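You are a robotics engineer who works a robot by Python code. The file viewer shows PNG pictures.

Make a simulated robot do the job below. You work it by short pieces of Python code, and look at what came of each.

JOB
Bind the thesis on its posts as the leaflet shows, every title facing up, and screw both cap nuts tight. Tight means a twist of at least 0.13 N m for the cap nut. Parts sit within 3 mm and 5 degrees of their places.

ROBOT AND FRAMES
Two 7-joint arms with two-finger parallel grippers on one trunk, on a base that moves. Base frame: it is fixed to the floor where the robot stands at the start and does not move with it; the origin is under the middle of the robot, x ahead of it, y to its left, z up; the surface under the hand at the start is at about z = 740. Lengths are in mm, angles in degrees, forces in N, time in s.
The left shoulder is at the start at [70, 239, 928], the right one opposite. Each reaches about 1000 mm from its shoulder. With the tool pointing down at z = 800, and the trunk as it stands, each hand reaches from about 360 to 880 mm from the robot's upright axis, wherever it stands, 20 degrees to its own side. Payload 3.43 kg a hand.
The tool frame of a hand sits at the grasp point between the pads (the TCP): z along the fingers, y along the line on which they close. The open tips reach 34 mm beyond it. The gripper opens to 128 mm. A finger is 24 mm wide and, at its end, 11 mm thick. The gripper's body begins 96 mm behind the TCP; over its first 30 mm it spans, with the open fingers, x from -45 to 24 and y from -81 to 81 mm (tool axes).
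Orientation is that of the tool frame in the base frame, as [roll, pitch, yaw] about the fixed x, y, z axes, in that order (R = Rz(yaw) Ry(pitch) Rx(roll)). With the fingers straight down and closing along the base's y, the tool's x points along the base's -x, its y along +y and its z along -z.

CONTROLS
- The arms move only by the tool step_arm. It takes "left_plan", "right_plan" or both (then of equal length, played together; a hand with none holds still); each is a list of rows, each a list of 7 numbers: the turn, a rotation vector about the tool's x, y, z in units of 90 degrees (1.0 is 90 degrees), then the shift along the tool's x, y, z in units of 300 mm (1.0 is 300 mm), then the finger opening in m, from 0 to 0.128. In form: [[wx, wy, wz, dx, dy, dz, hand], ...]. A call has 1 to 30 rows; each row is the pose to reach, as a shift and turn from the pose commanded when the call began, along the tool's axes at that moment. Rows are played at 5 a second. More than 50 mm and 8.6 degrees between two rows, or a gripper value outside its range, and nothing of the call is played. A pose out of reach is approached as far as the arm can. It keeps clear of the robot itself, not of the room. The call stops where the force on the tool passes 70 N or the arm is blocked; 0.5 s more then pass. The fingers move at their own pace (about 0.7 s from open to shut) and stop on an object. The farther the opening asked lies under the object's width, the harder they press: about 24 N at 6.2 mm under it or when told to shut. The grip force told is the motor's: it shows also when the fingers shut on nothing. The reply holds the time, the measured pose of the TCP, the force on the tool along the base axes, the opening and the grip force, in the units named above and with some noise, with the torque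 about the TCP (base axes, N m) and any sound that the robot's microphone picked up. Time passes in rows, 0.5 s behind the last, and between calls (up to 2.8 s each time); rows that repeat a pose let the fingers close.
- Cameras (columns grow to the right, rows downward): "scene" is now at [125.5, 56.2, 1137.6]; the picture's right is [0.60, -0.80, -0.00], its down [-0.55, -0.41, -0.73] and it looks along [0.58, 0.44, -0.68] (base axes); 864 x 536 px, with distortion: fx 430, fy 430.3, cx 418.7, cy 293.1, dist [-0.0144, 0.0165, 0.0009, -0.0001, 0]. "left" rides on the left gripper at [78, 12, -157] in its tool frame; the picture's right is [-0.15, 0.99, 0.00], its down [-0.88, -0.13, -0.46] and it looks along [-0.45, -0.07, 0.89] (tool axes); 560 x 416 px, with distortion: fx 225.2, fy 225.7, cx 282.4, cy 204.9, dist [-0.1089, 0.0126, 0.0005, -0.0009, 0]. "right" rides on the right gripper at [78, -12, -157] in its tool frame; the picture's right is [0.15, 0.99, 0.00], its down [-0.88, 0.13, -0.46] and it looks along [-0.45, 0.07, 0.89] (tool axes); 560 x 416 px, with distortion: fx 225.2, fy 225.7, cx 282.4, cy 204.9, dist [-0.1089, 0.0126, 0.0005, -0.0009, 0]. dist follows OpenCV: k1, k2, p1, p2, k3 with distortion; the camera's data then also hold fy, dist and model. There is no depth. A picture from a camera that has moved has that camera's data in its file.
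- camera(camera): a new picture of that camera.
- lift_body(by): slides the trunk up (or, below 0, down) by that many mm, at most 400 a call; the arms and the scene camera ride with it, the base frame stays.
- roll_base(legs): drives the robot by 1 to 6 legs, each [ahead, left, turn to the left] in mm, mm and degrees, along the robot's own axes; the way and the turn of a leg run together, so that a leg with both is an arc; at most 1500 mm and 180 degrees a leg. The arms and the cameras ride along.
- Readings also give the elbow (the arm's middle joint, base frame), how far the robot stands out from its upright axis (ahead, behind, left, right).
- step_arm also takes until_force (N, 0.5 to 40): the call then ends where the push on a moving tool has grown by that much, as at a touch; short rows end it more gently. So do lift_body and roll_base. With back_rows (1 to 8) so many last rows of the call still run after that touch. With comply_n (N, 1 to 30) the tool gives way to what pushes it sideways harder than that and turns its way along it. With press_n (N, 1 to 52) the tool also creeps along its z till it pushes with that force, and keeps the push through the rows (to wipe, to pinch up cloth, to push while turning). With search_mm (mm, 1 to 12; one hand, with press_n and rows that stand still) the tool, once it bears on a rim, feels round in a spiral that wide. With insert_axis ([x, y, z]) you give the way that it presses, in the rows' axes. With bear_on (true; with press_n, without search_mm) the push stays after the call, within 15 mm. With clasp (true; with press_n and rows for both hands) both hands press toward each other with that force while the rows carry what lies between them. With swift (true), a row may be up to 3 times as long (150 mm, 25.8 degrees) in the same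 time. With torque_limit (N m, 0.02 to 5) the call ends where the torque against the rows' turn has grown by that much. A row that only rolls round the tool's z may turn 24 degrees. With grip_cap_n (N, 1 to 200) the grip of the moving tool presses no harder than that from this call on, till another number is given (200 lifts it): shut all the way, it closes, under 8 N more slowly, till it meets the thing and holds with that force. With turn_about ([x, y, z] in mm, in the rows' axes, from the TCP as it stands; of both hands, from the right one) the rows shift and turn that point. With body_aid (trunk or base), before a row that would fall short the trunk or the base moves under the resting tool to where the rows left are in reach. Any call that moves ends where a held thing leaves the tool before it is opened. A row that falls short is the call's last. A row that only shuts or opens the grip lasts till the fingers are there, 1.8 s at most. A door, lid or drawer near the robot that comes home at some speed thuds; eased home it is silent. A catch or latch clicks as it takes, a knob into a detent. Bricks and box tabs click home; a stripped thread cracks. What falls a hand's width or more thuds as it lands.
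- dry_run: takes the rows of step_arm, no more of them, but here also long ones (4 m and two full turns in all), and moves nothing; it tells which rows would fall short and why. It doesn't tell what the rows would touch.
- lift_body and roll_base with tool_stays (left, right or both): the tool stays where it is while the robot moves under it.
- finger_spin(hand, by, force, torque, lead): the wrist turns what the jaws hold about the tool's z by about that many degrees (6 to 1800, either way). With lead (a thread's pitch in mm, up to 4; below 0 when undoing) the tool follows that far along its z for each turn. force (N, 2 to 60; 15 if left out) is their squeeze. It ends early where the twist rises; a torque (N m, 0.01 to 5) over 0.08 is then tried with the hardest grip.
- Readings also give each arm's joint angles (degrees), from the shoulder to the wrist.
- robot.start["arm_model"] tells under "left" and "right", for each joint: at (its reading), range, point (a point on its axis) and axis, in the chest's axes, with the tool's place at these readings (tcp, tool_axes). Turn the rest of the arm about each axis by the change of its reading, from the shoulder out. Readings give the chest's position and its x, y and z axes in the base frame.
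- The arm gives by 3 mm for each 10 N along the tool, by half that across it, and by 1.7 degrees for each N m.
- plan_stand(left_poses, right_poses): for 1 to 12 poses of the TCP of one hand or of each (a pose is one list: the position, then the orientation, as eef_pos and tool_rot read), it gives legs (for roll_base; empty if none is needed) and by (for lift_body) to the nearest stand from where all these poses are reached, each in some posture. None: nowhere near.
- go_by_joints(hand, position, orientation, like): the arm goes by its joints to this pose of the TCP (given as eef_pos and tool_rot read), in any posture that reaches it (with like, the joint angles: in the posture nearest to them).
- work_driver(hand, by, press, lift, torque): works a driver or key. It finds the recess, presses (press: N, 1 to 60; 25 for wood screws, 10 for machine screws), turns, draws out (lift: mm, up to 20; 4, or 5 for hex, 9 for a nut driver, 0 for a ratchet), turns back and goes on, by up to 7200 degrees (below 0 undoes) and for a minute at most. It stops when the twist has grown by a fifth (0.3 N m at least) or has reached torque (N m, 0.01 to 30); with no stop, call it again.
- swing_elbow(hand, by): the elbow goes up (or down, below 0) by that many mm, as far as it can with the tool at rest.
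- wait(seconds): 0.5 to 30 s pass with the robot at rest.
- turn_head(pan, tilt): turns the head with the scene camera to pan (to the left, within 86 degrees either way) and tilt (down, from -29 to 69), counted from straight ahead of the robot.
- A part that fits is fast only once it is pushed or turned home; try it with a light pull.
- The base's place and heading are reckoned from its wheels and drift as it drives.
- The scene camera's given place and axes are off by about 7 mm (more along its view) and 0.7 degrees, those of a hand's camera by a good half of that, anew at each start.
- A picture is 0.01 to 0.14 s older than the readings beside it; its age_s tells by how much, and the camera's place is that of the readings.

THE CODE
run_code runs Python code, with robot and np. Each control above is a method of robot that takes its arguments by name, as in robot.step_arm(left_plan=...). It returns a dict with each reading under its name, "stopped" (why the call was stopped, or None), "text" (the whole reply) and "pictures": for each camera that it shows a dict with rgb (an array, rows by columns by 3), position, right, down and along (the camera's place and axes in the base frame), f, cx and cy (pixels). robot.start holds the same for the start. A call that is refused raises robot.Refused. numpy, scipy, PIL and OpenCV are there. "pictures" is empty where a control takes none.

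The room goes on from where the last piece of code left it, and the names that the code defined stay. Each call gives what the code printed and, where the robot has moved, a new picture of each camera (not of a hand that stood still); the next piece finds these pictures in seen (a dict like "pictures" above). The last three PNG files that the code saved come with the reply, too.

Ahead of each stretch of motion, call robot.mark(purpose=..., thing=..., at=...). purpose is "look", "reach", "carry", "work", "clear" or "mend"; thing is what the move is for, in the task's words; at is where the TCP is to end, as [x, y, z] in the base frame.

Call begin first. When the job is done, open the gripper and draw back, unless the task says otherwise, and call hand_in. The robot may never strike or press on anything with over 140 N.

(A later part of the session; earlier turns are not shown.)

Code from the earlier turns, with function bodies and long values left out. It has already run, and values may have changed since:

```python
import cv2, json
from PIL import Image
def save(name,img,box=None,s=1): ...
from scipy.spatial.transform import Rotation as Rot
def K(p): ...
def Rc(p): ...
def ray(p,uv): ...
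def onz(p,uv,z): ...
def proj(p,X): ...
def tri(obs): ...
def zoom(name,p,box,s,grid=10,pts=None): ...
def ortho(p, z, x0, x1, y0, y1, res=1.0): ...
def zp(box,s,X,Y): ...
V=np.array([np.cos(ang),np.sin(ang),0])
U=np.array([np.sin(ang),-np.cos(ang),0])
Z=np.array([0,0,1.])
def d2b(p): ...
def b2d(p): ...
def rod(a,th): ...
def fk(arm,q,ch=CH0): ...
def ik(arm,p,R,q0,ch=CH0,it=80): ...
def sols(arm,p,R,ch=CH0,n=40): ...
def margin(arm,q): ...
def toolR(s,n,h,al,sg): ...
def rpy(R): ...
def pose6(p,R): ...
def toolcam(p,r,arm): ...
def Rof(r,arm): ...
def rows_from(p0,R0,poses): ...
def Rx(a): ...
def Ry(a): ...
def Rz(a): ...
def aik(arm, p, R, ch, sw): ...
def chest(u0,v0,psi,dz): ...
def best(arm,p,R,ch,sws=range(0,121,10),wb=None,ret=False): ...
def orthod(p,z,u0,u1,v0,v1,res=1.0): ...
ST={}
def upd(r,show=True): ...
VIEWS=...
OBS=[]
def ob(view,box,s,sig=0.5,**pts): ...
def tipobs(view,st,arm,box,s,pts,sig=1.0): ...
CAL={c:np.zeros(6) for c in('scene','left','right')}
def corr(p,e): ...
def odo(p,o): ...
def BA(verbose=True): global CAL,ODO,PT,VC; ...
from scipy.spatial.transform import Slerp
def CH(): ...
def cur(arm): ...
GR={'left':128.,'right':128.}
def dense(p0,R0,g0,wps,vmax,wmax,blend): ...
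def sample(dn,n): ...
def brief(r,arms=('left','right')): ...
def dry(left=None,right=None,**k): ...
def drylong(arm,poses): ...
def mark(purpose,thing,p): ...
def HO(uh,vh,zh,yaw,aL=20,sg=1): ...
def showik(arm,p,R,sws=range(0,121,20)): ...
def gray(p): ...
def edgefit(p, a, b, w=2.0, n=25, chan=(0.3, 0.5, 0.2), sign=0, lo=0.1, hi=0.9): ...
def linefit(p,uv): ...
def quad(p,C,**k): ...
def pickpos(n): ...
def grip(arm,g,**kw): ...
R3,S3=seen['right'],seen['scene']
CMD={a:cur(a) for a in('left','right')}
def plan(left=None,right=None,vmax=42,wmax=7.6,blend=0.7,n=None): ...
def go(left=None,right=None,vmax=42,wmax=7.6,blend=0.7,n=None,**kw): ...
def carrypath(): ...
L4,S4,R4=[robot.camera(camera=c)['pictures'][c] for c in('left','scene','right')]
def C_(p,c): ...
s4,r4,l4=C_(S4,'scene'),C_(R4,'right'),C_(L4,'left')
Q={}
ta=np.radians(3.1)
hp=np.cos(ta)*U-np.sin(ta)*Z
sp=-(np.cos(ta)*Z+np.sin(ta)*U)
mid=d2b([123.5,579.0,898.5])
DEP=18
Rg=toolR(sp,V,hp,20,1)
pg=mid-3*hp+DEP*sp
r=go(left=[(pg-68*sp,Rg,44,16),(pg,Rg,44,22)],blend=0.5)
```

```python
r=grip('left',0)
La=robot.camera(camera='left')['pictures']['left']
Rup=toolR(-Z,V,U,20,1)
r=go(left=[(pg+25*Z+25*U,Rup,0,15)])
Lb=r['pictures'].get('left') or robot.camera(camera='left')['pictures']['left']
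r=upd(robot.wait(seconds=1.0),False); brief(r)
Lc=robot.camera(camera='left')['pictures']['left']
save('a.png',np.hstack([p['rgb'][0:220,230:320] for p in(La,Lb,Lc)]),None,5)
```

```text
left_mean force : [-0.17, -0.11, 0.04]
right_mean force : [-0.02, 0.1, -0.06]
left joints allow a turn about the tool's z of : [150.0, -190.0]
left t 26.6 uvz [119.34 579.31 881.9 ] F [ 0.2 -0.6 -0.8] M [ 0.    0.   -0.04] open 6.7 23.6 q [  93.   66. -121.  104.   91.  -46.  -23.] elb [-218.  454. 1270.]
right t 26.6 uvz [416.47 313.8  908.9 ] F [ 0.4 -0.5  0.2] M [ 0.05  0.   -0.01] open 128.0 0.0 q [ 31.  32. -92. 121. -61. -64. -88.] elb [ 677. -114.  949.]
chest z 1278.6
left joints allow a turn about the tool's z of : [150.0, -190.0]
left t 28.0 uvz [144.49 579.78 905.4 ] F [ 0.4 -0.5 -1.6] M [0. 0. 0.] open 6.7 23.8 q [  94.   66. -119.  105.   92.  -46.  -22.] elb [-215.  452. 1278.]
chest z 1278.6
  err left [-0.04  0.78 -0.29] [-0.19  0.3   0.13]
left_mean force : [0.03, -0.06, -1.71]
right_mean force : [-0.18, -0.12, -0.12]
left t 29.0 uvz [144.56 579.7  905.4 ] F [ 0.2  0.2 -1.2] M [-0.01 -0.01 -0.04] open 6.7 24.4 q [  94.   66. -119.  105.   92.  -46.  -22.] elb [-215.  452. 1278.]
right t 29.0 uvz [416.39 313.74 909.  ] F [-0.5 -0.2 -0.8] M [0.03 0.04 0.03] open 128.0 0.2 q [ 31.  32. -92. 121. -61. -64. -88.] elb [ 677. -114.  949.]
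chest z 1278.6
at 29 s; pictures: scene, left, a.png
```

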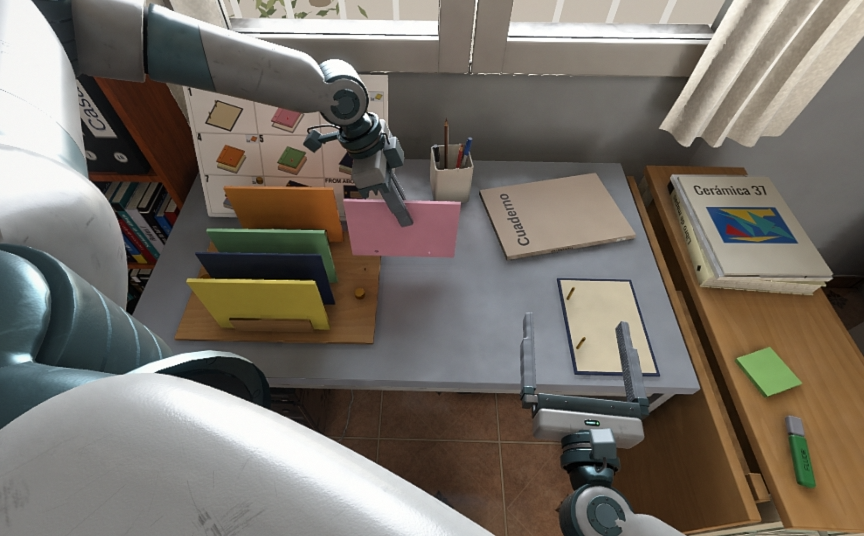

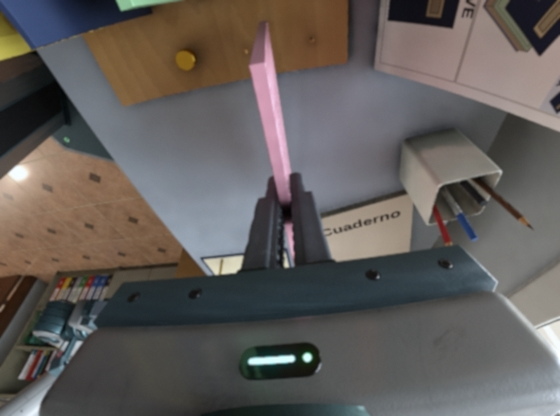

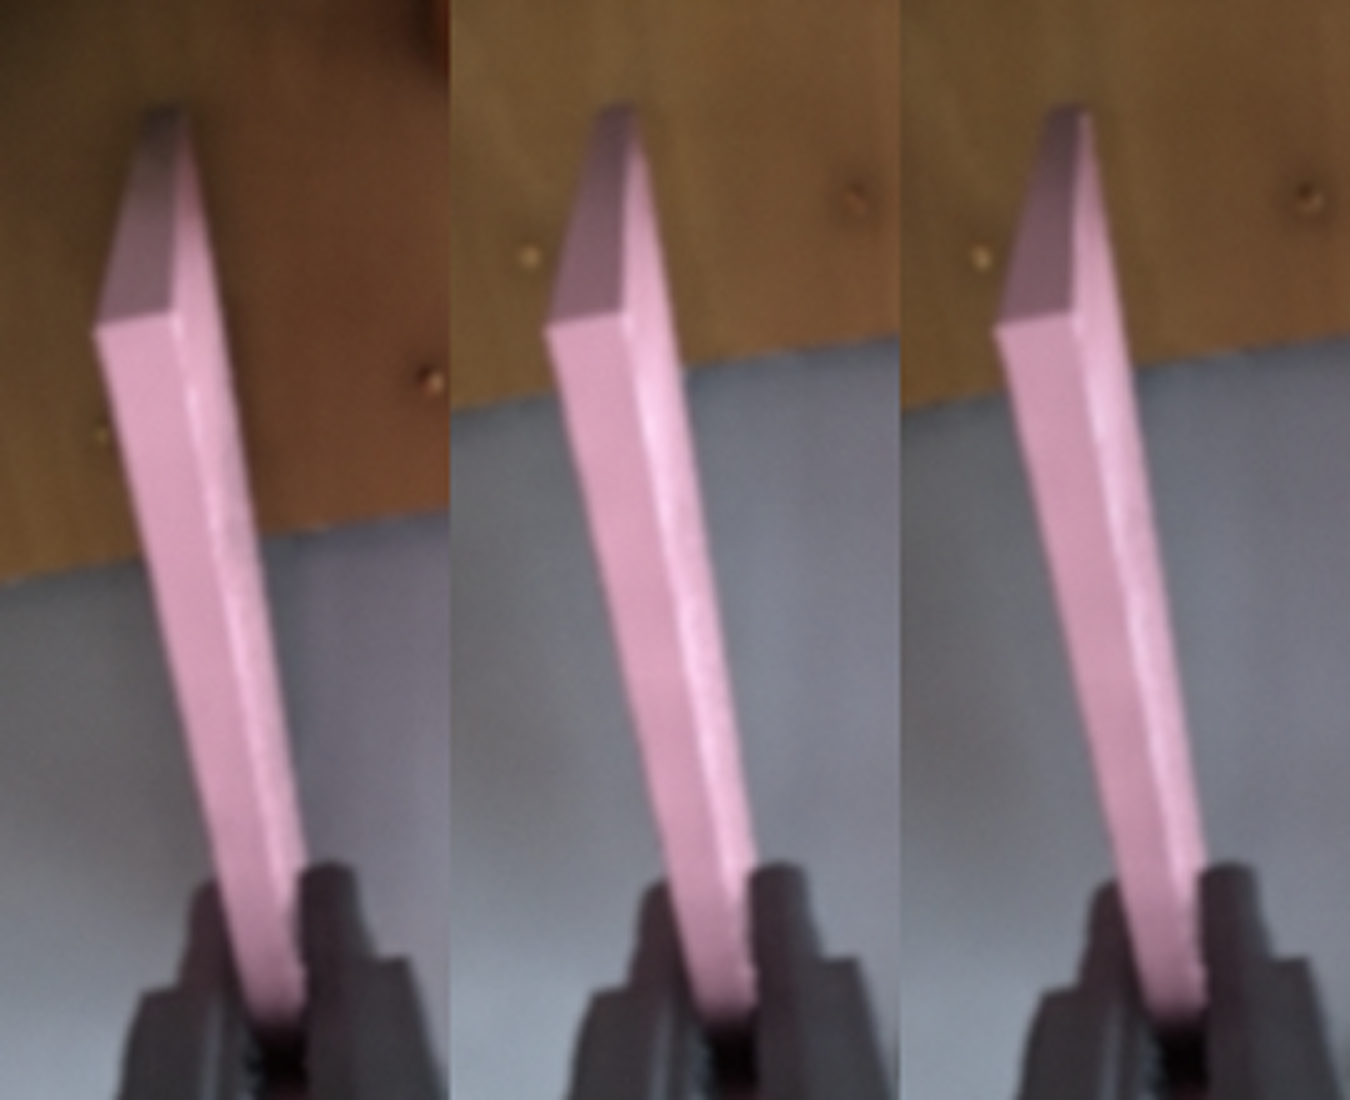

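```python
def HO(uh,vh,zh,yaw,dep=18,d=30,half=105):
    h=np.cos(np.radians(yaw))*U+np.sin(np.radians(yaw))*V; n=np.cross(Z,h); c=d2b([uh,vh,zh])
    return c-3*h-dep*Z,toolR(-Z,n,h,20,1),c-(half+4)*h-d*Z,toolR(-Z,n,h,90,-1)
pl,Rl,pr,Rr=HO(430,480,932,85)
mark('carry','pink chapter',pl)
r=go(left=[(pl,Rl,0)],vmax=36,wmax=7)
```

```text
left joints allow a turn about the tool's z of : [290.0, -90.0]
left t 33.2 uvz [430.33 477.38 912.5 ] F [-0.3  0.3 -1.7] M [-0.03  0.04 -0.01] open 6.7 23.4 q [  84.   20. -105.  100.   62.  -81.  112.] elb [ 113.  492. 1232.]
chest z 1282.4
  err left [ 0.59  0.37 -1.5 ] [-0.18  0.2  -0.03]
at 33 s; pictures: scene, right, left
```

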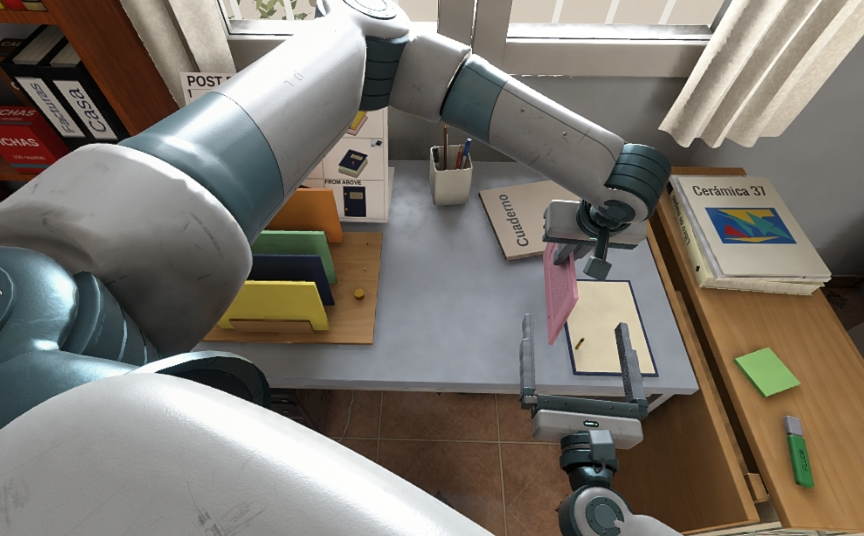

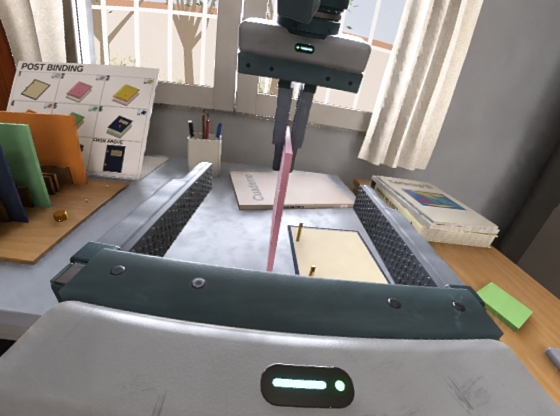

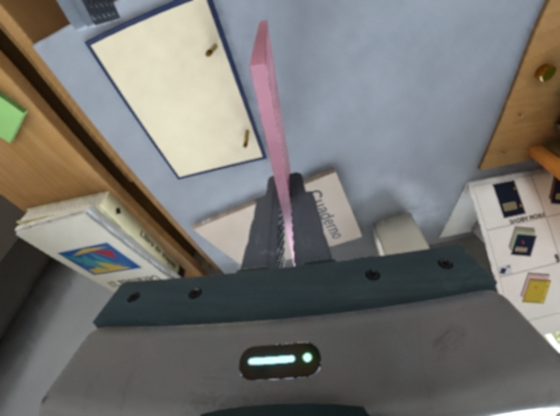

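```python
def snap(): 
    return {c:robot.camera(camera=c)['pictures'][c] for c in('scene','left','right')}
def box(c,Rp,dims):
    return np.array([c+Rp@(np.array(dims)/2*np.array([i,j,k])) for k in(1,-1) for i,j in((-1,1),(1,1),(1,-1),(-1,-1))])
def partframe(h,n): return np.c_[np.cross(h,n),h,n]
def around(p,X,m=12):
    uv=proj(p,X); H,W=p['rgb'].shape[:2]
    return (int(max(0,uv[:,0].min()-m)),int(max(0,uv[:,1].min()-m)),int(min(W,uv[:,0].max()+m)),int(min(H,uv[:,1].max()+m)))
def overlay(name,p,X,Xbox=None,size=1000,m=12):
    b=around(p,X if Xbox is None else Xbox,m); s=max(1,int(size/max(b[2]-b[0],b[3]-b[1]))); zoom(name,p,b,s,pts=proj(p,X)); print(name,b,s); return b,s
N5=snap(); ST5=dict(ST)
h=Rr[:,2]; n=np.cross(Z,h); Rp=partframe(h,n); c=d2b([430,480,932-74])
X=np.r_[box(c,Rp,(148,210,7)),[PT['tf'],PT['tn']]]
for f,k in zip('abc',N5): overlay(f+'.png',C_(N5[k],k),X)
```

```text
a.png (530, 187, 595, 354) 5
b.png (194, 8, 316, 293) 3
c.png (254, 112, 326, 282) 5
at 33 s; pictures: a.png, b.png, c.png
```

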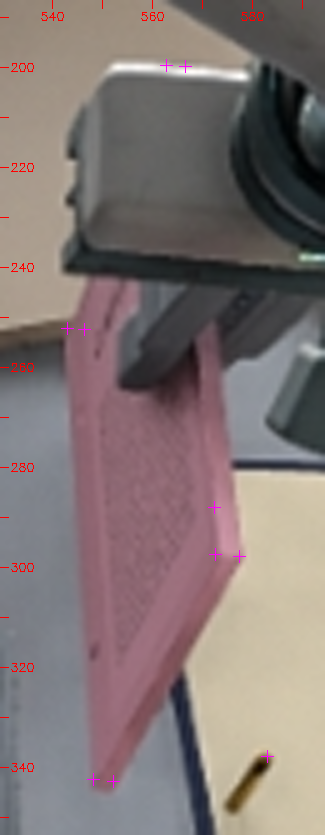

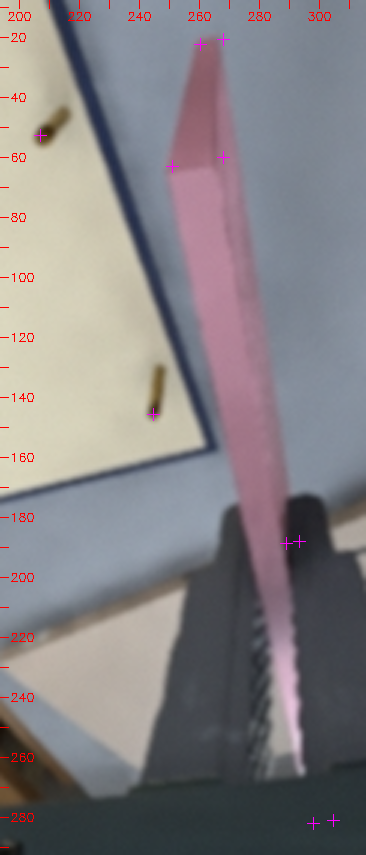

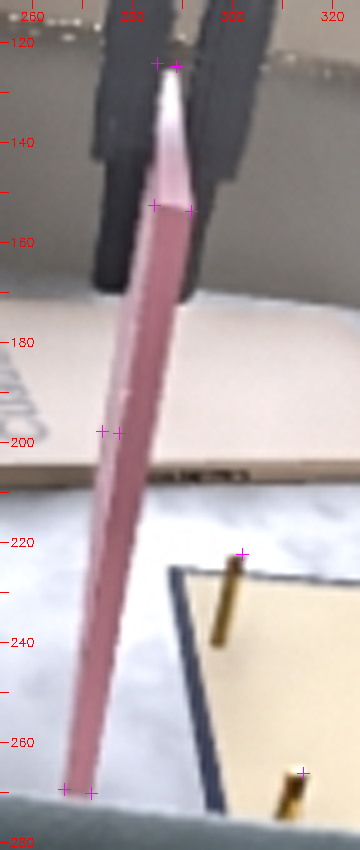

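```python
mark('reach','pink chapter',pr)
r=go(right=[(pr-0.3*n,Rr,30,16)])
if not r['stopped']: r=grip('right',0)
```

```text
right joints allow a turn about the tool's z of : [360.0, -120.0]
right t 35.8 uvz [419.95 372.04 902.3 ] F [0.2 0.1 0.3] M [-0.   -0.01 -0.01] open 30.2 0.1 q [ 34.  27. -90. 112. -58. -61. -86.] elb [660. -70. 951.]
chest z 1282.4
  err right [-0.85  0.65  0.3 ] [0.09 0.04 0.  ]
left_mean force : [-1.41, 0.85, -1.5]
right_mean force : [0.78, -0.75, -0.02]
right joints allow a turn about the tool's z of : [360.0, -120.0]
left t 36.3 uvz [429.89 477.93 912.4 ] F [-1.6 -0.9 -1.6] M [ 0.04  0.01 -0.12] open 6.8 23.6 q [  84.   20. -105.  100.   62.  -81.  112.] elb [ 112.  492. 1238.]
right t 36.3 uvz [420.29 371.93 902.2 ] F [ 2.7 -0.5  0.4] M [-0.03  0.02 -0.16] open 6.7 23.9 q [ 33.  27. -89. 112. -58. -61. -86.] elb [660. -68. 948.]
chest z 1282.4
at 36 s; pictures: scene, right
```

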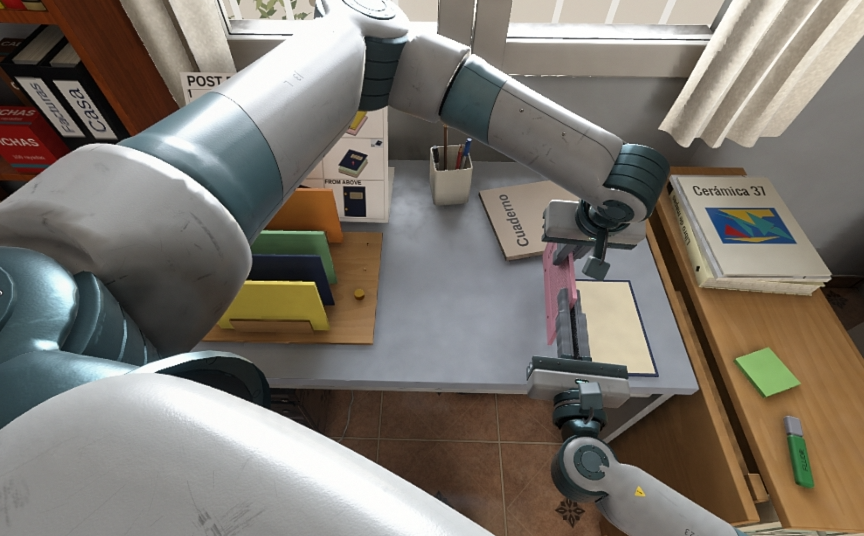

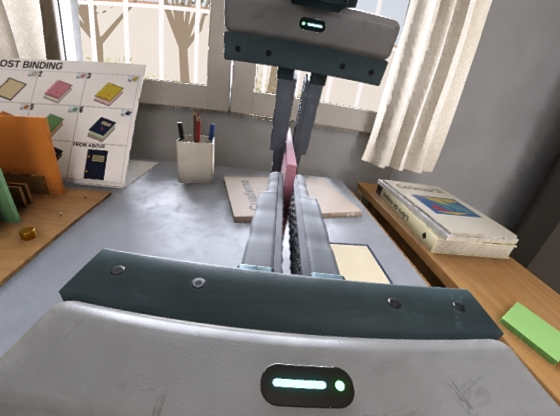

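```python
Ra=seen['right']
peye=pl+66*Z
mark('clear','pink chapter',peye)
r=grip('left',36)
r=go(left=[(peye,Rl,36,25)])
print(ST['right_force'],b2d(ST['right_moment']),ST['right_opening'])
```

```text
left_mean force : [-0.77, 0.35, -0.61]
right_mean force : [0.32, -0.51, 0.32]
left joints allow a turn about the tool's z of : [290.0, -90.0]
left t 37.2 uvz [430.67 477.92 912.6 ] F [ 0.   0.  -0.1] M [0.   0.   0.02] open 35.9 0.0 q [  84.   20. -105.  100.   63.  -82.  112.] elb [ 114.  491. 1230.]
right t 37.2 uvz [420.04 371.6  902.2 ] F [-0.6 -0.  -0.3] M [-0.18  0.03 -0.02] open 6.7 24.0 q [ 34.  27. -89. 113. -58. -61. -86.] elb [663. -69. 950.]
chest z 1282.4
left joints allow a turn about the tool's z of : [290.0, -80.0]
left t 38.8 uvz [430.23 477.82 981.9 ] F [-0.1  0.4 -0.9] M [ 0.02 -0.01 -0.01] open 35.9 0.1 q [  90.   21. -102.  103.   69.  -85.  112.] elb [ 107.  496. 1276.]
chest z 1282.1
  err left [0.49 0.81 1.9 ] [-0.19  0.11  0.03]
[-1.3, -0.1, 0.1] [-0.19 -0.    0.01] 6.7
at 39 s; pictures: scene, right, left
```

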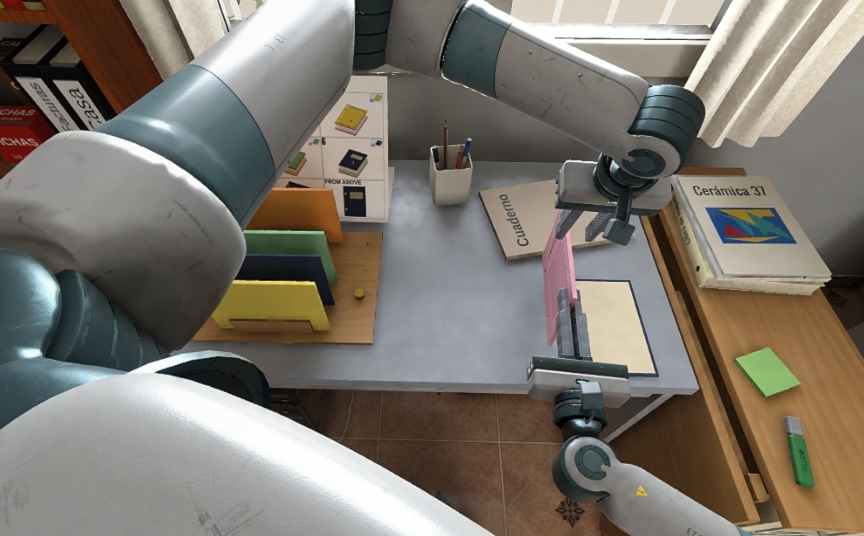

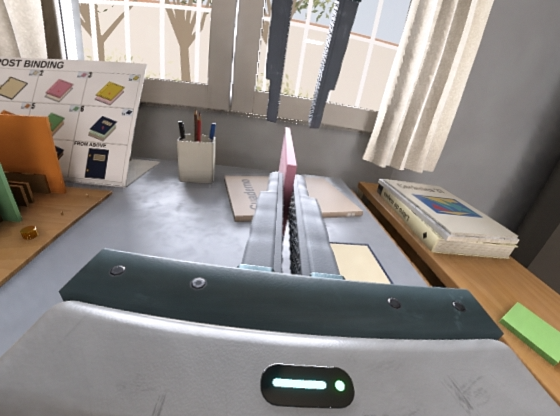

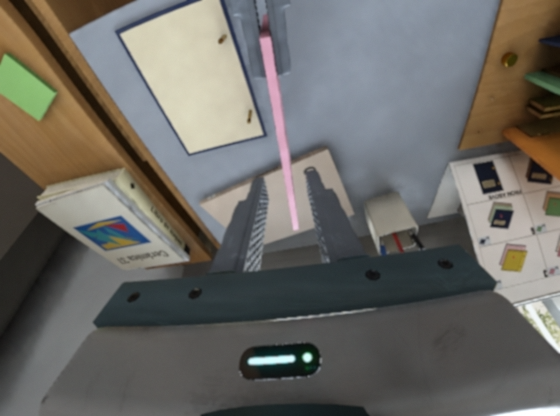

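```python
N6=snap(); ST6=dict(ST)
save('a.png',np.hstack([p['rgb'][110:240,255:325] for p in(Ra,N6['right'])]),None,7)
def tiles(name,items,half=14,s=18):
    # items: (picture, centre uv, marks)
    ims=[]
    for p,c,m in items:
        x0,y0=int(round(c[0]))-half,int(round(c[1]))-half
        I=np.pad(p['rgb'],((40,40),(40,40),(0,0)))[y0+40:y0+40+2*half,x0+40:x0+40+2*half]
        im=cv2.resize(np.ascontiguousarray(np.clip(I,0,255).astype(np.uint8)),None,fx=s,fy=s,interpolation=cv2.INTER_CUBIC)
        for j,(u,v) in enumerate(m): cv2.drawMarker(im,(int(round((u-x0+.5)*s-.5)),int(round((v-y0+.5)*s-.5))),[(0,255,255),(255,0,255),(0,255,0),(255,0,0)][j%4],cv2.MARKER_CROSS,14,1)
        cv2.putText(im,'%d,%d'%(x0,y0),(4,14),0,.5,(255,0,0),1); ims.append(im)
    k=(len(ims)+1)//2 if len(ims)>3 else len(ims)
    while len(ims)%k: ims.append(ims[0]*0)
    Image.fromarray(np.vstack([np.hstack(ims[i:i+k]) for i in range(0,len(ims),k)])).save(name)
def posttiles(name,ps,**k):
    it=[]
    for t,f in(('tf','ff'),('tn','fn')):
        for p in ps:
            m=proj(p,[PT[t],PT[f]]); it.append((p,m.mean(0),m))
    tiles(name,it,**k)
posttiles('b.png',[C_(N5['left'],'left'),C_(N6['left'],'left'),C_(R3,'right')])
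```

```text
at 39 s; pictures: a.png, b.png
```

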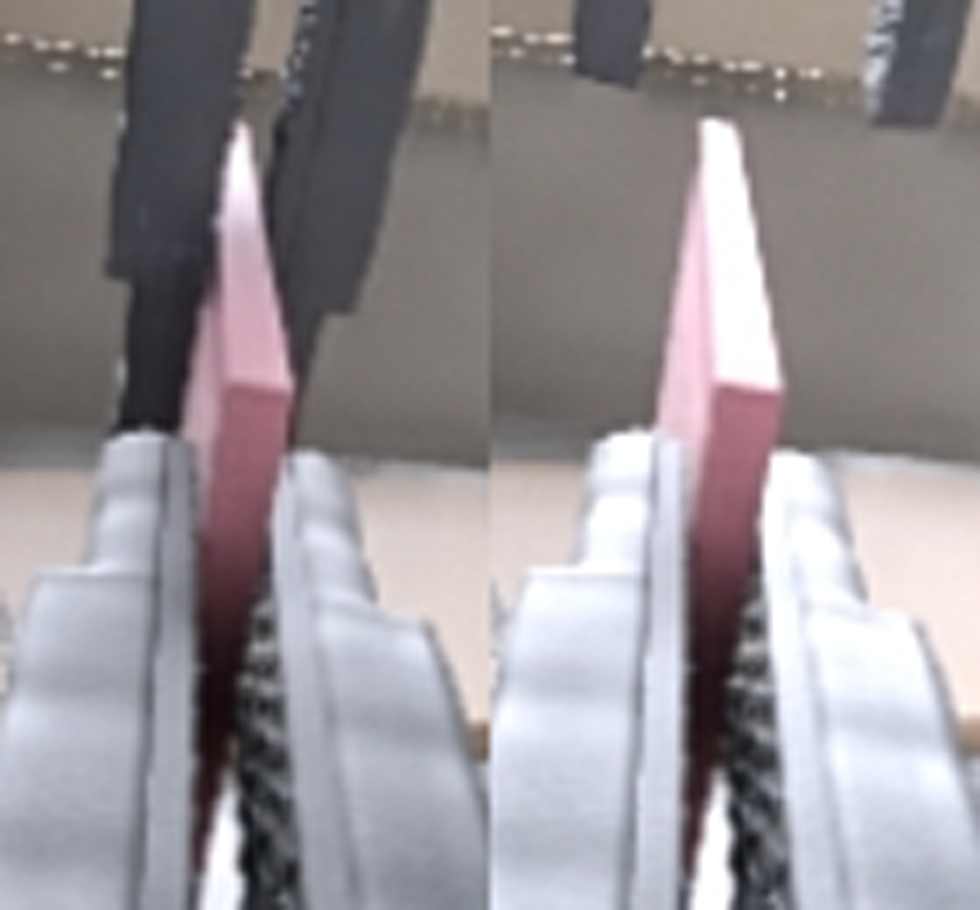

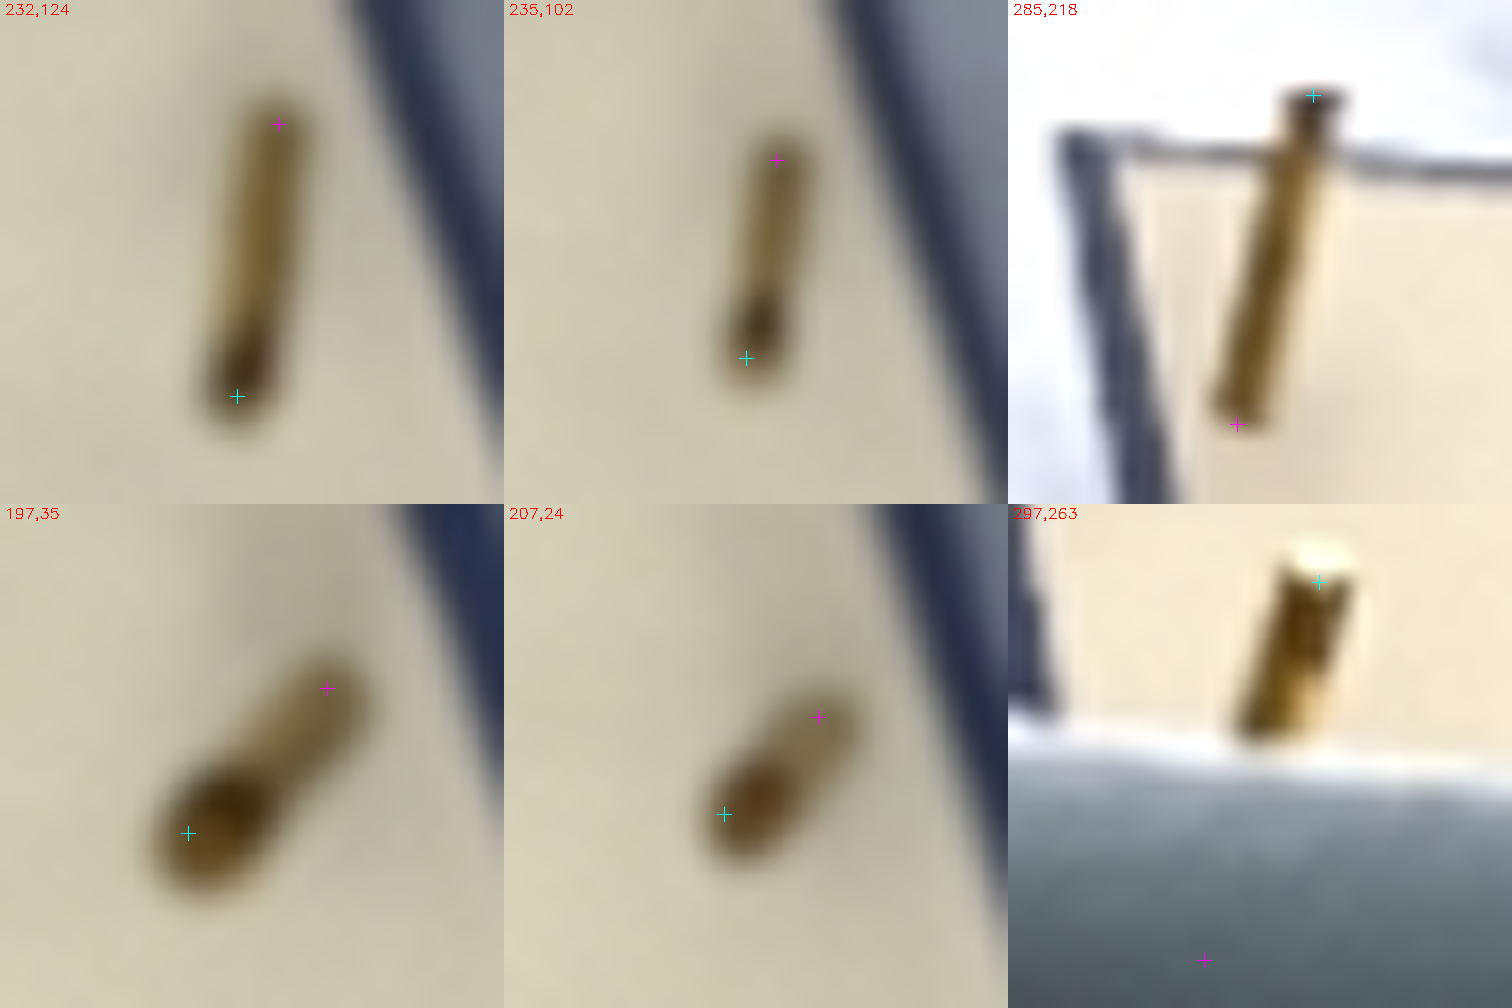

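```python
def sm(x): x=np.clip(x,0,1); return x*x*(3-2*x)
def ease(n,ramp=2.5):
    k=np.arange(n)+.5; v=np.minimum(1,np.minimum(k,n-k)/min(ramp,n/2)); return np.cumsum(v)/v.sum()
def play(dry=False,**ps):
    kw={k:ps.pop(k) for k in list(ps) if k not in('left','right')}
    pl={a+'_plan':rows_from(*CMD[a],q) for a,q in ps.items()}
    if dry: print(robot.dry_run(**pl)['text']); return
    r=upd(robot.step_arm(**pl,**kw),False); brief(r,list(ps))
    for a in ps:
        GR[a]=ps[a][-1][2]; p,R=cur(a)
        print('  err',a,b2d(p-ps[a][-1][0]),b2d(np.degrees(Rot.from_matrix(R@ps[a][-1][1].T).as_rotvec())))
        CMD[a]=cur(a) if r['stopped'] else ps[a][-1][:2]
    return r
SP=np.array([-118.,0,109])   # middle of the spine edge in the right tool's axes
PEYE=d2b([505,486,868])
def rollpath(sp_end,R_end,SP=SP,n=16):
    p0,R0=CMD['right']; s0=p0+R0@SP; sl=Slerp([0,1],Rot.from_matrix([R0,R_end])); pL,RL=CMD['left']
    rr=[];ll=[]
    for t in ease(n):
        R=sl(min(t,1)).as_matrix(); s=s0+(sp_end-s0)*t; s[2]+=17*np.sin(np.pi*t**1.8)
        rr.append((s-R@SP,R,0))
        ll.append((pL+(PEYE-pL)*sm((t-.25)/.75),RL,GR['left']))
    return rr,ll
Rplace=toolR(-U,Z,V,90,-1)
rr,ll=rollpath(d2b([488.5,441.3,796]),Rplace)
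for (p,R,_),(pL,RL,_) in zip(rr,ll):
    tips=np.array([pL+RL@np.array([x,y,34]) for x in(12,-12) for y in(-31,31)]); loc=(tips-p)@R
    dx=np.maximum(0,loc[:,0]-30); dy=np.maximum(0,abs(loc[:,1])-3.5)
    print(b2d(p+R@SP).round(),b2d(p).round(),np.hypot(dx,dy).min().round())
play(dry=True,right=rr,left=ll)
```

```text
[431. 479. 784.] [424. 371. 902.] 26.0
[434. 478. 785.] [436. 369. 903.] 15.0
[438. 475. 787.] [454. 365. 903.] 12.0
[442. 472. 790.] [472. 362. 903.] 29.0
[447. 469. 793.] [490. 359. 901.] 48.0
[451. 466. 796.] [507. 356. 898.] 60.0
[455. 463. 800.] [523. 353. 894.] 64.0
[459. 461. 803.] [538. 350. 889.] 61.0
[464. 458. 806.] [552. 347. 882.] 53.0
[468. 455. 809.] [565. 344. 873.] 43.0
[472. 452. 809.] [577. 341. 861.] 32.0
[477. 449. 808.] [587. 339. 847.] 25.0
[481. 446. 805.] [595. 336. 831.] 22.0
[485. 444. 801.] [602. 334. 812.] 25.0
[488. 442. 797.] [606. 333. 800.] 30.0
[488. 441. 796.] [607. 332. 796.] 32.0
every row is in reach
at 39 s; pictures: scene
```

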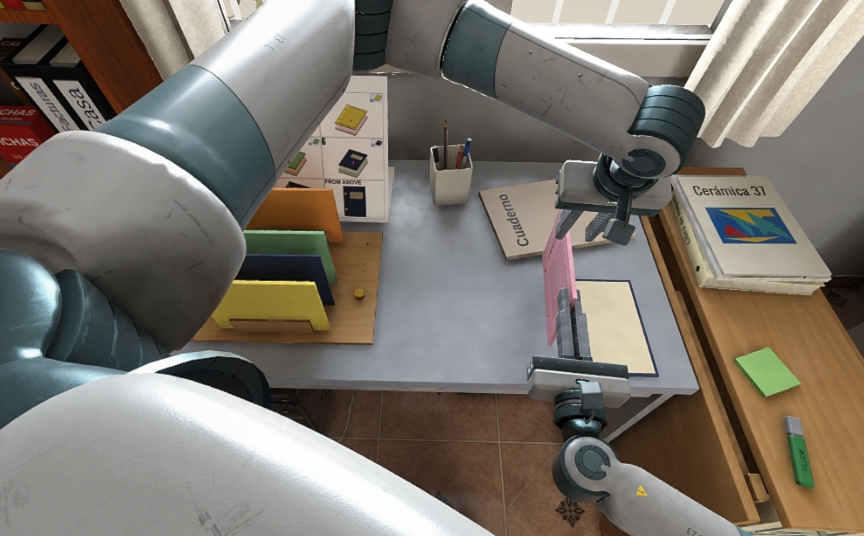

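```python
def rollpath(sp_end,R_end,SP=SP,n=16,arc=17):
    p0,R0=CMD['right']; s0=p0+R0@SP; sl=Slerp([0,1],Rot.from_matrix([R0,R_end])); pL,RL=CMD['left']
    rr=[];ll=[]
    for t in ease(n):
        t=min(t,1); R=sl(t).as_matrix(); s=s0+(sp_end-s0)*t; s[2]+=arc*np.sin(np.pi*t**1.8)-8*np.sin(np.pi*min(t/.4,1))
        rr.append((s-R@SP,R,0))
        ll.append((pL+(PEYE-pL)*sm((t-.25)/.75),RL,GR['left']))
    return rr,ll
rr,ll=rollpath(d2b([488.5,441.3,796]),Rplace)
mark('carry','pink chapter',rr[-1][0])
r=play(right=rr,left=ll)
```

```text
left joints allow a turn about the tool's z of : [280.0, -120.0]
right joints allow a turn about the tool's z of : [120.0, -270.0]
right t 43.2 uvz [605.09 332.79 795.8 ] F [ 0.8 -0.  -0.1] M [-0.15 -0.1   0.  ] open 6.7 23.7 q [ 24.  41. -73.  92. -96. -35.  50.] elb [ 701. -180.  972.]
left t 43.2 uvz [506.78 487.79 867.3 ] F [-0.3  0.4  0. ] M [-0.01  0.    0.01] open 35.9 0.1 q [  80.   10. -106.   82.   62.  -77.  107.] elb [ 183.  461. 1201.]
chest z 1280.5
  err right [-1.41  0.49 -0.2 ] [-0.2  0.  -0.3]
  err left [ 1.78  1.79 -0.7 ] [-0.18  0.2   0.07]
at 43 s; pictures: scene, right, left
```

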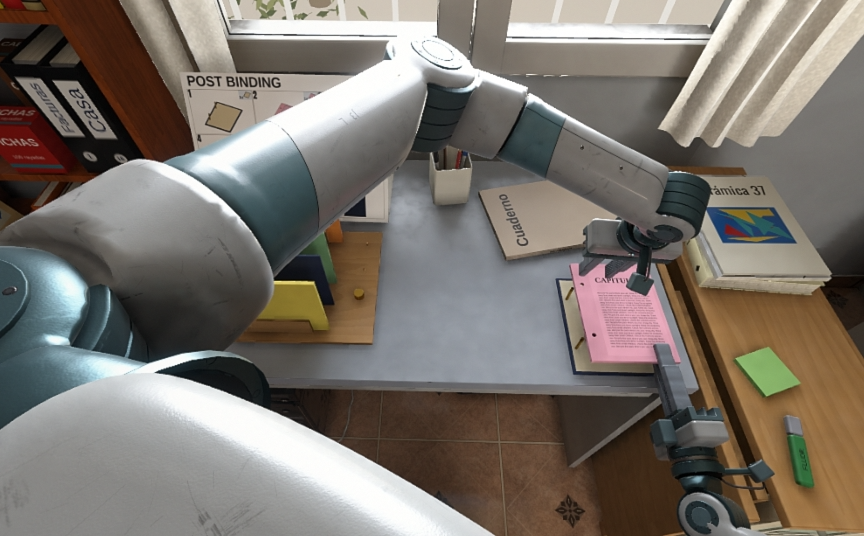

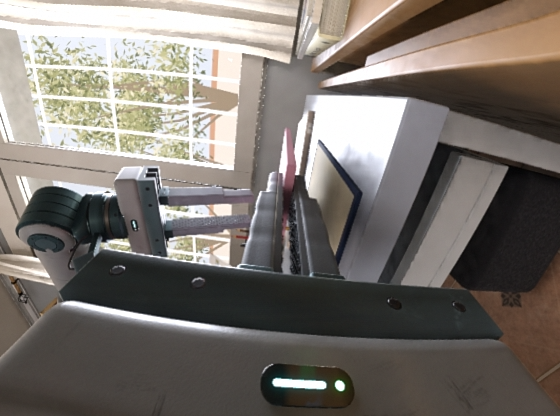

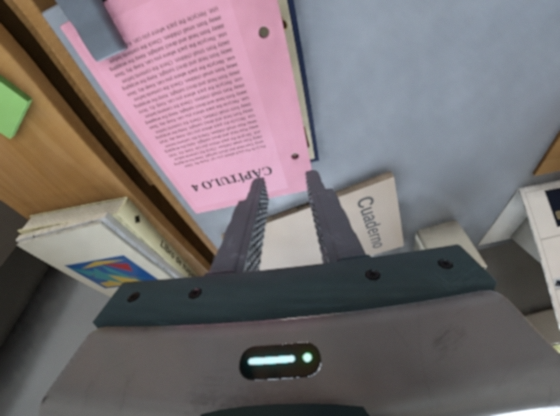

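```python
def snapavg(k=4,cams=('scene','left','right')):
    out={}
    for c in cams:
        ps=[robot.camera(camera=c)['pictures'][c] for _ in range(k)]; p=dict(ps[0])
        p['rgbf']=np.mean([q['rgb'] for q in ps],0).astype(np.float32); p['rgb']=p['rgbf'].round().astype(np.uint8)
        for key in('position','right','down','along'): p[key]=np.mean([q[key] for q in ps],0)
        p['sd']=np.std([q['position'] for q in ps],0)
        out[c]=p
    return out
N7=snapavg(); ST7=dict(ST)
for c in N7: print(c,b2d(C_(N7[c],c)['position']),N7[c]['sd'])
def inhand(st,d=30,W=148,Lh=210,out=4):
    p,R=np.array(st['right_eef_pos']),Rof(st,'right')
    return p+R@np.array([d-W/2,0,Lh/2+out]),np.c_[R[:,0],R[:,2],-R[:,1]]
c,Rp=inhand(ST)
X=np.r_[box(c,Rp,(148,210,7))[:4],[c+Rp@np.array([-62,y,3.5]) for y in(55,-55)],[PT['tf'],PT['tn'],PT['c0']]]
zoom('a.png',N7['left'],(230,0,330,200),6,pts=proj(C_(N7['left'],'left'),X))
overlay('b.png',C_(N7['scene'],'scene'),X,size=1200)
save('c.png',np.hstack([p['rgb'][110:240,255:325] for p in(N6['right'],N7['right'])]),None,7)
```

```text
scene [ 195.21   13.52 1475.86] [0. 0. 0.]
left [486.66 362.69 988.  ] [0. 0. 0.]
right [677.43 181.62 810.52] [0. 0. 0.]
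b.png (546, 250, 692, 373) 8
at 43 s; pictures: a.png, b.png, c.png
```

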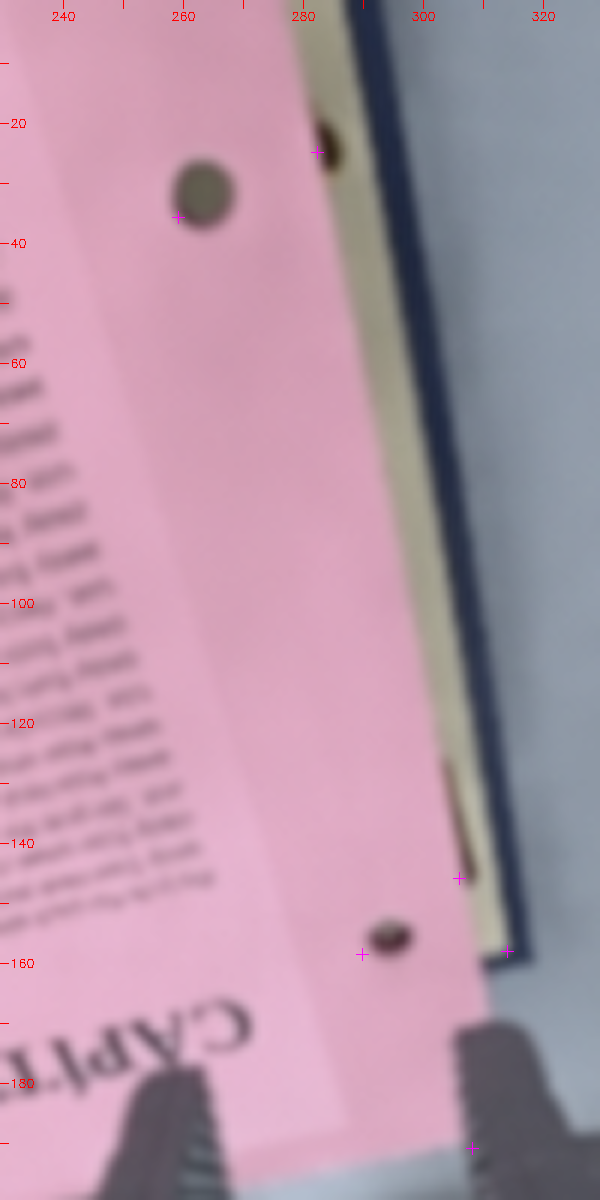

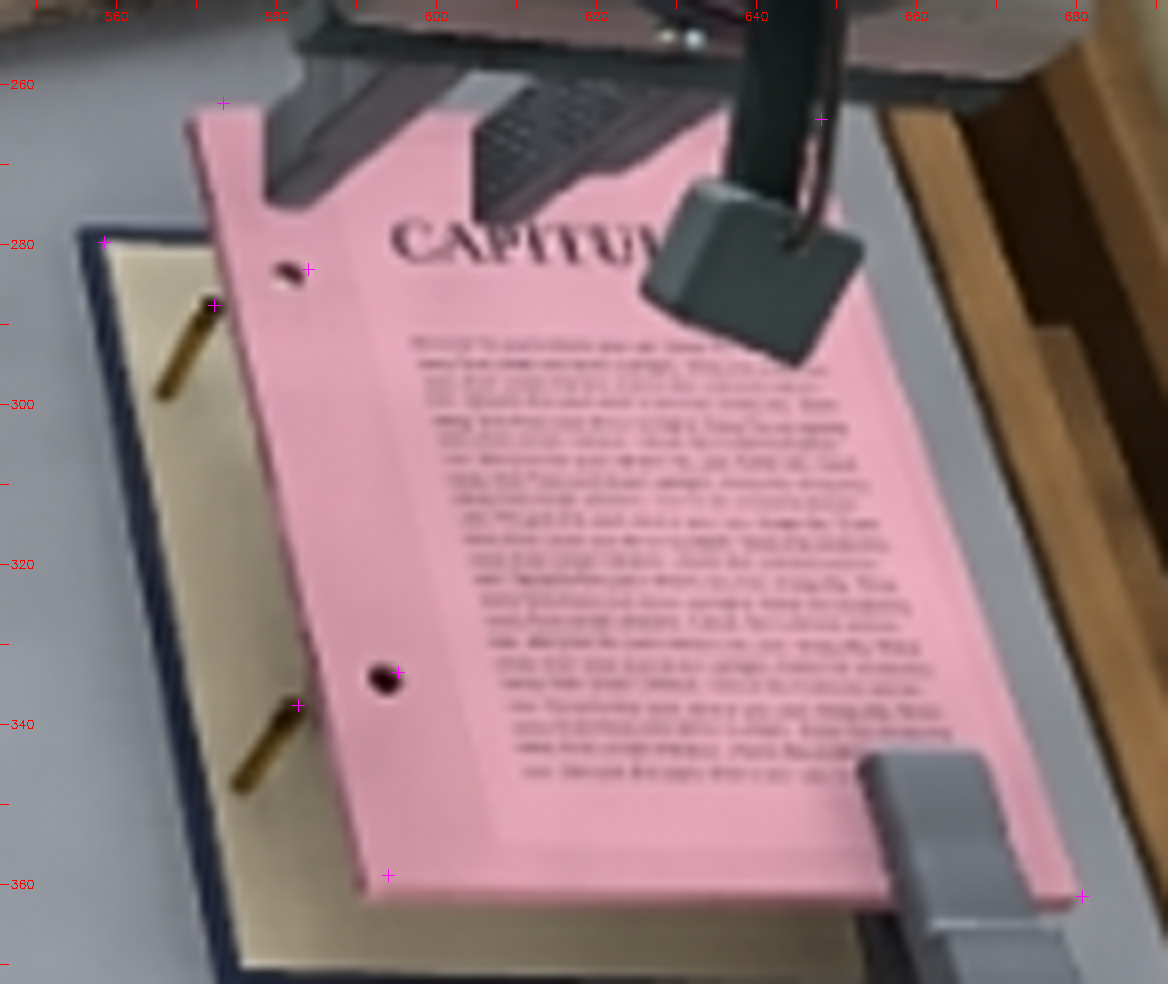

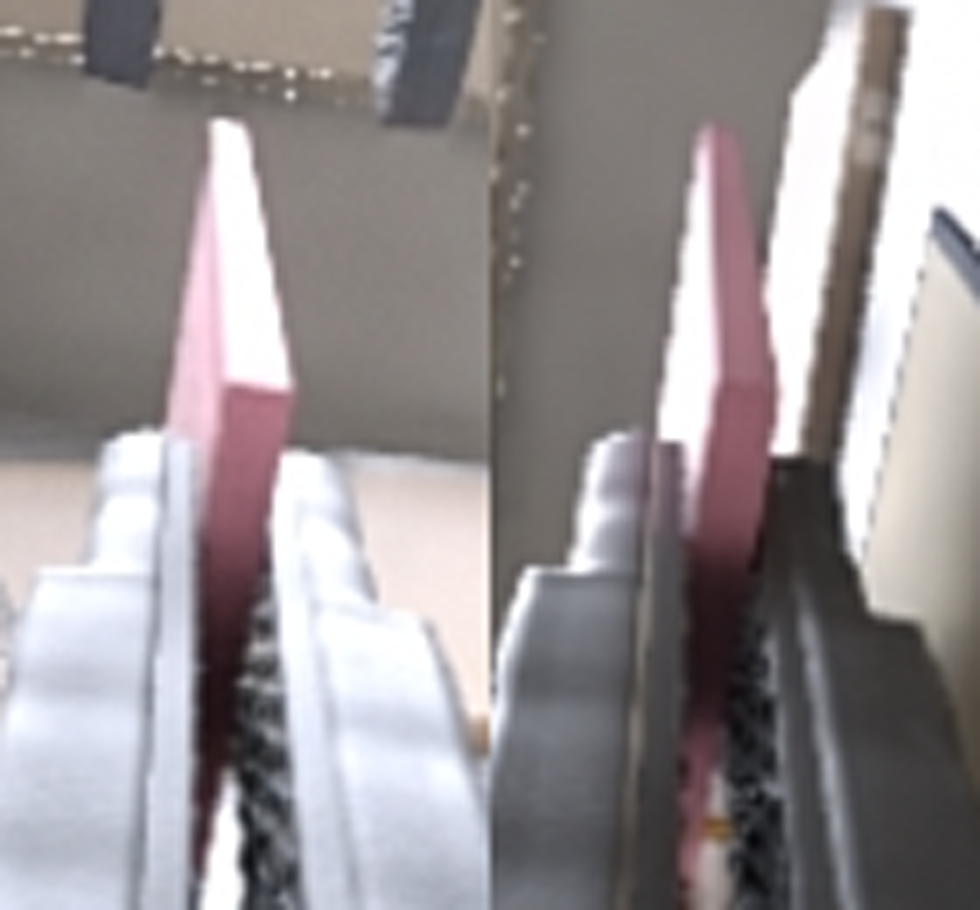

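```python
VIEWS.update(L5=(N5['left'],'left',1),L6=(N6['left'],'left',1),R3=(R3,'right',1),L7=(N7['left'],'left',1),S7=(N7['scene'],'scene',1))
ob('L5',(232,124),18,.3,tf=(240,398),ff=(279,128)); ob('L5',(197,35),18,.3,tn=(205,342),fn=(328,199))
ob('L6',(235,102),18,.3,tf=(248,364),ff=(277,160)); ob('L6',(207,24),18,.3,tn=(238,321),fn=(319,223))
ob('R3',(285,218),18,.4,tf=(307,85),ff=(232,415)); ob('R3',(297,263),18,.4,tn=(313,56))
ob('S7',(546,250),8,.4,tf=(214,303),ff=(163,393),tn=(297,703),fn=(238,785),c0=(104,242),c3=(241,968))
ob('L7',(230,0),6,.5,c0=(509,952))
def gray(p): return p.get('rgbf',p['rgb']).astype(np.float32)
CC=np.array([PT[k] for k in('c0','c1','c2','c3')])
for v in('L5','L6'):
    p=C_(VIEWS[v][0],'left')
    ns=[linefit(p,edgefit(p,CC[i],CC[(i+1)%4],w=3,sign=1,hi=(.6 if i==2 else .9))) for i in range(4)]
    for i in range(3):
        d=np.cross(ns[i-1],ns[i]); d*=np.sign(d@p['along']); q=proj(p,p['position']+d*1000)[0]; print(v,i,q-proj(p,CC[i])[0]); OBS.append((v,'c%d'%i,tuple(q),.3))
BA()
for v in('L7','S7'): print(v,[(k,(proj(VC[v],PT[k])[0]-uv).round(2)) for vv,k,uv,s in OBS if vv==v])
p=VC['L7']; e=edgefit(p,PT['c3'],PT['c0'],w=3,sign=1,lo=.2); print('cream edge u',b2d(onz(p,e[:,:2],PT['c0'][2]))[::4,:2].T)
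```

```text
L5 0 [0.04 0.54]
L5 1 [-0.01  0.65]
L5 2 [0.38 1.03]
L6 0 [0.34 0.35]
L6 1 [0.36 0.25]
L6 2 [0.77 0.62]
rms 0.48438319270547775 max 2.2212324416456766
{'scene': array([ 0.65,  1.32, -5.46, -0.03, -0.11, -0.36]), 'left': array([-3.6 , -0.76, -0.16, -0.12, -0.22, -0.08]), 'right': array([-1.22,  0.04,  7.52,  0.03, -0.3 , -0.22])} [0.29 2.16 0.12]
B1 [ 96.06 385.7  747.45] [0.7 0.7 0.9]
B2 [ 93.2  663.92 747.58] [0.7 0.8 0.9]
bR [ 13.39 468.26 902.66] [0.5 0.6 0.8]
c0 [472.71 543.77 744.31] [0.7 0.5 0.9]
c1 [617.02 544.1  744.23] [0.9 0.6 0.9]
c2 [617.34 340.2  744.2 ] [0.8 0.6 0.9]
c3 [473.37 339.9  744.27] [0.7 0.5 0.9]
ff [481.22 496.67 744.31] [0.7 0.5 0.9]
fn [481.48 386.75 744.24] [0.7 0.5 0.9]
gL [-199.93  522.02  900.62] [0.6 0.6 0.8]
gR [ 11.17 523.56 900.39] [0.6 0.6 0.7]
n1 [ 60.54 489.47 761.38] [0.6 0.7 1. ]
oL [-200.78  632.01  900.31] [0.5 0.6 0.8]
oR [ 10.31 633.2  900.2 ] [0.6 0.6 0.8]
pL [-200.33  577.03  900.33] [0.5 0.6 0.7]
pR [ 10.92 578.24 900.47] [0.6 0.5 0.7]
pin [ 64.95 554.18 751.74] [0.6 0.6 1. ]
tf [481.24 496.07 784.82] [0.7 0.5 0.9]
tn [481.22 386.75 784.87] [0.6 0.5 0.8]
yR [ 12.11 413.81 900.48] [0.6 0.6 0.7]
L7 [('c0', array([-0.12,  0.08]))]
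S7 [('tf', array([-0.21,  0.22])), ('ff', array([0.22, 0.02])), ('tn', array([-0.3,  0. ])), ('fn', array([ 0.43, -0.13])), ('c0', array([-0.15, -0.08])), ('c3', array([ 0.08, -0.01]))]
cream edge u [[472.98 472.98 472.79 472.8  472.71 472.73 472.4 ]
 [380.68 404.46 428.25 452.03 475.82 499.6  523.4 ]]
at 43 s; pictures: none, as the robot has not moved
```

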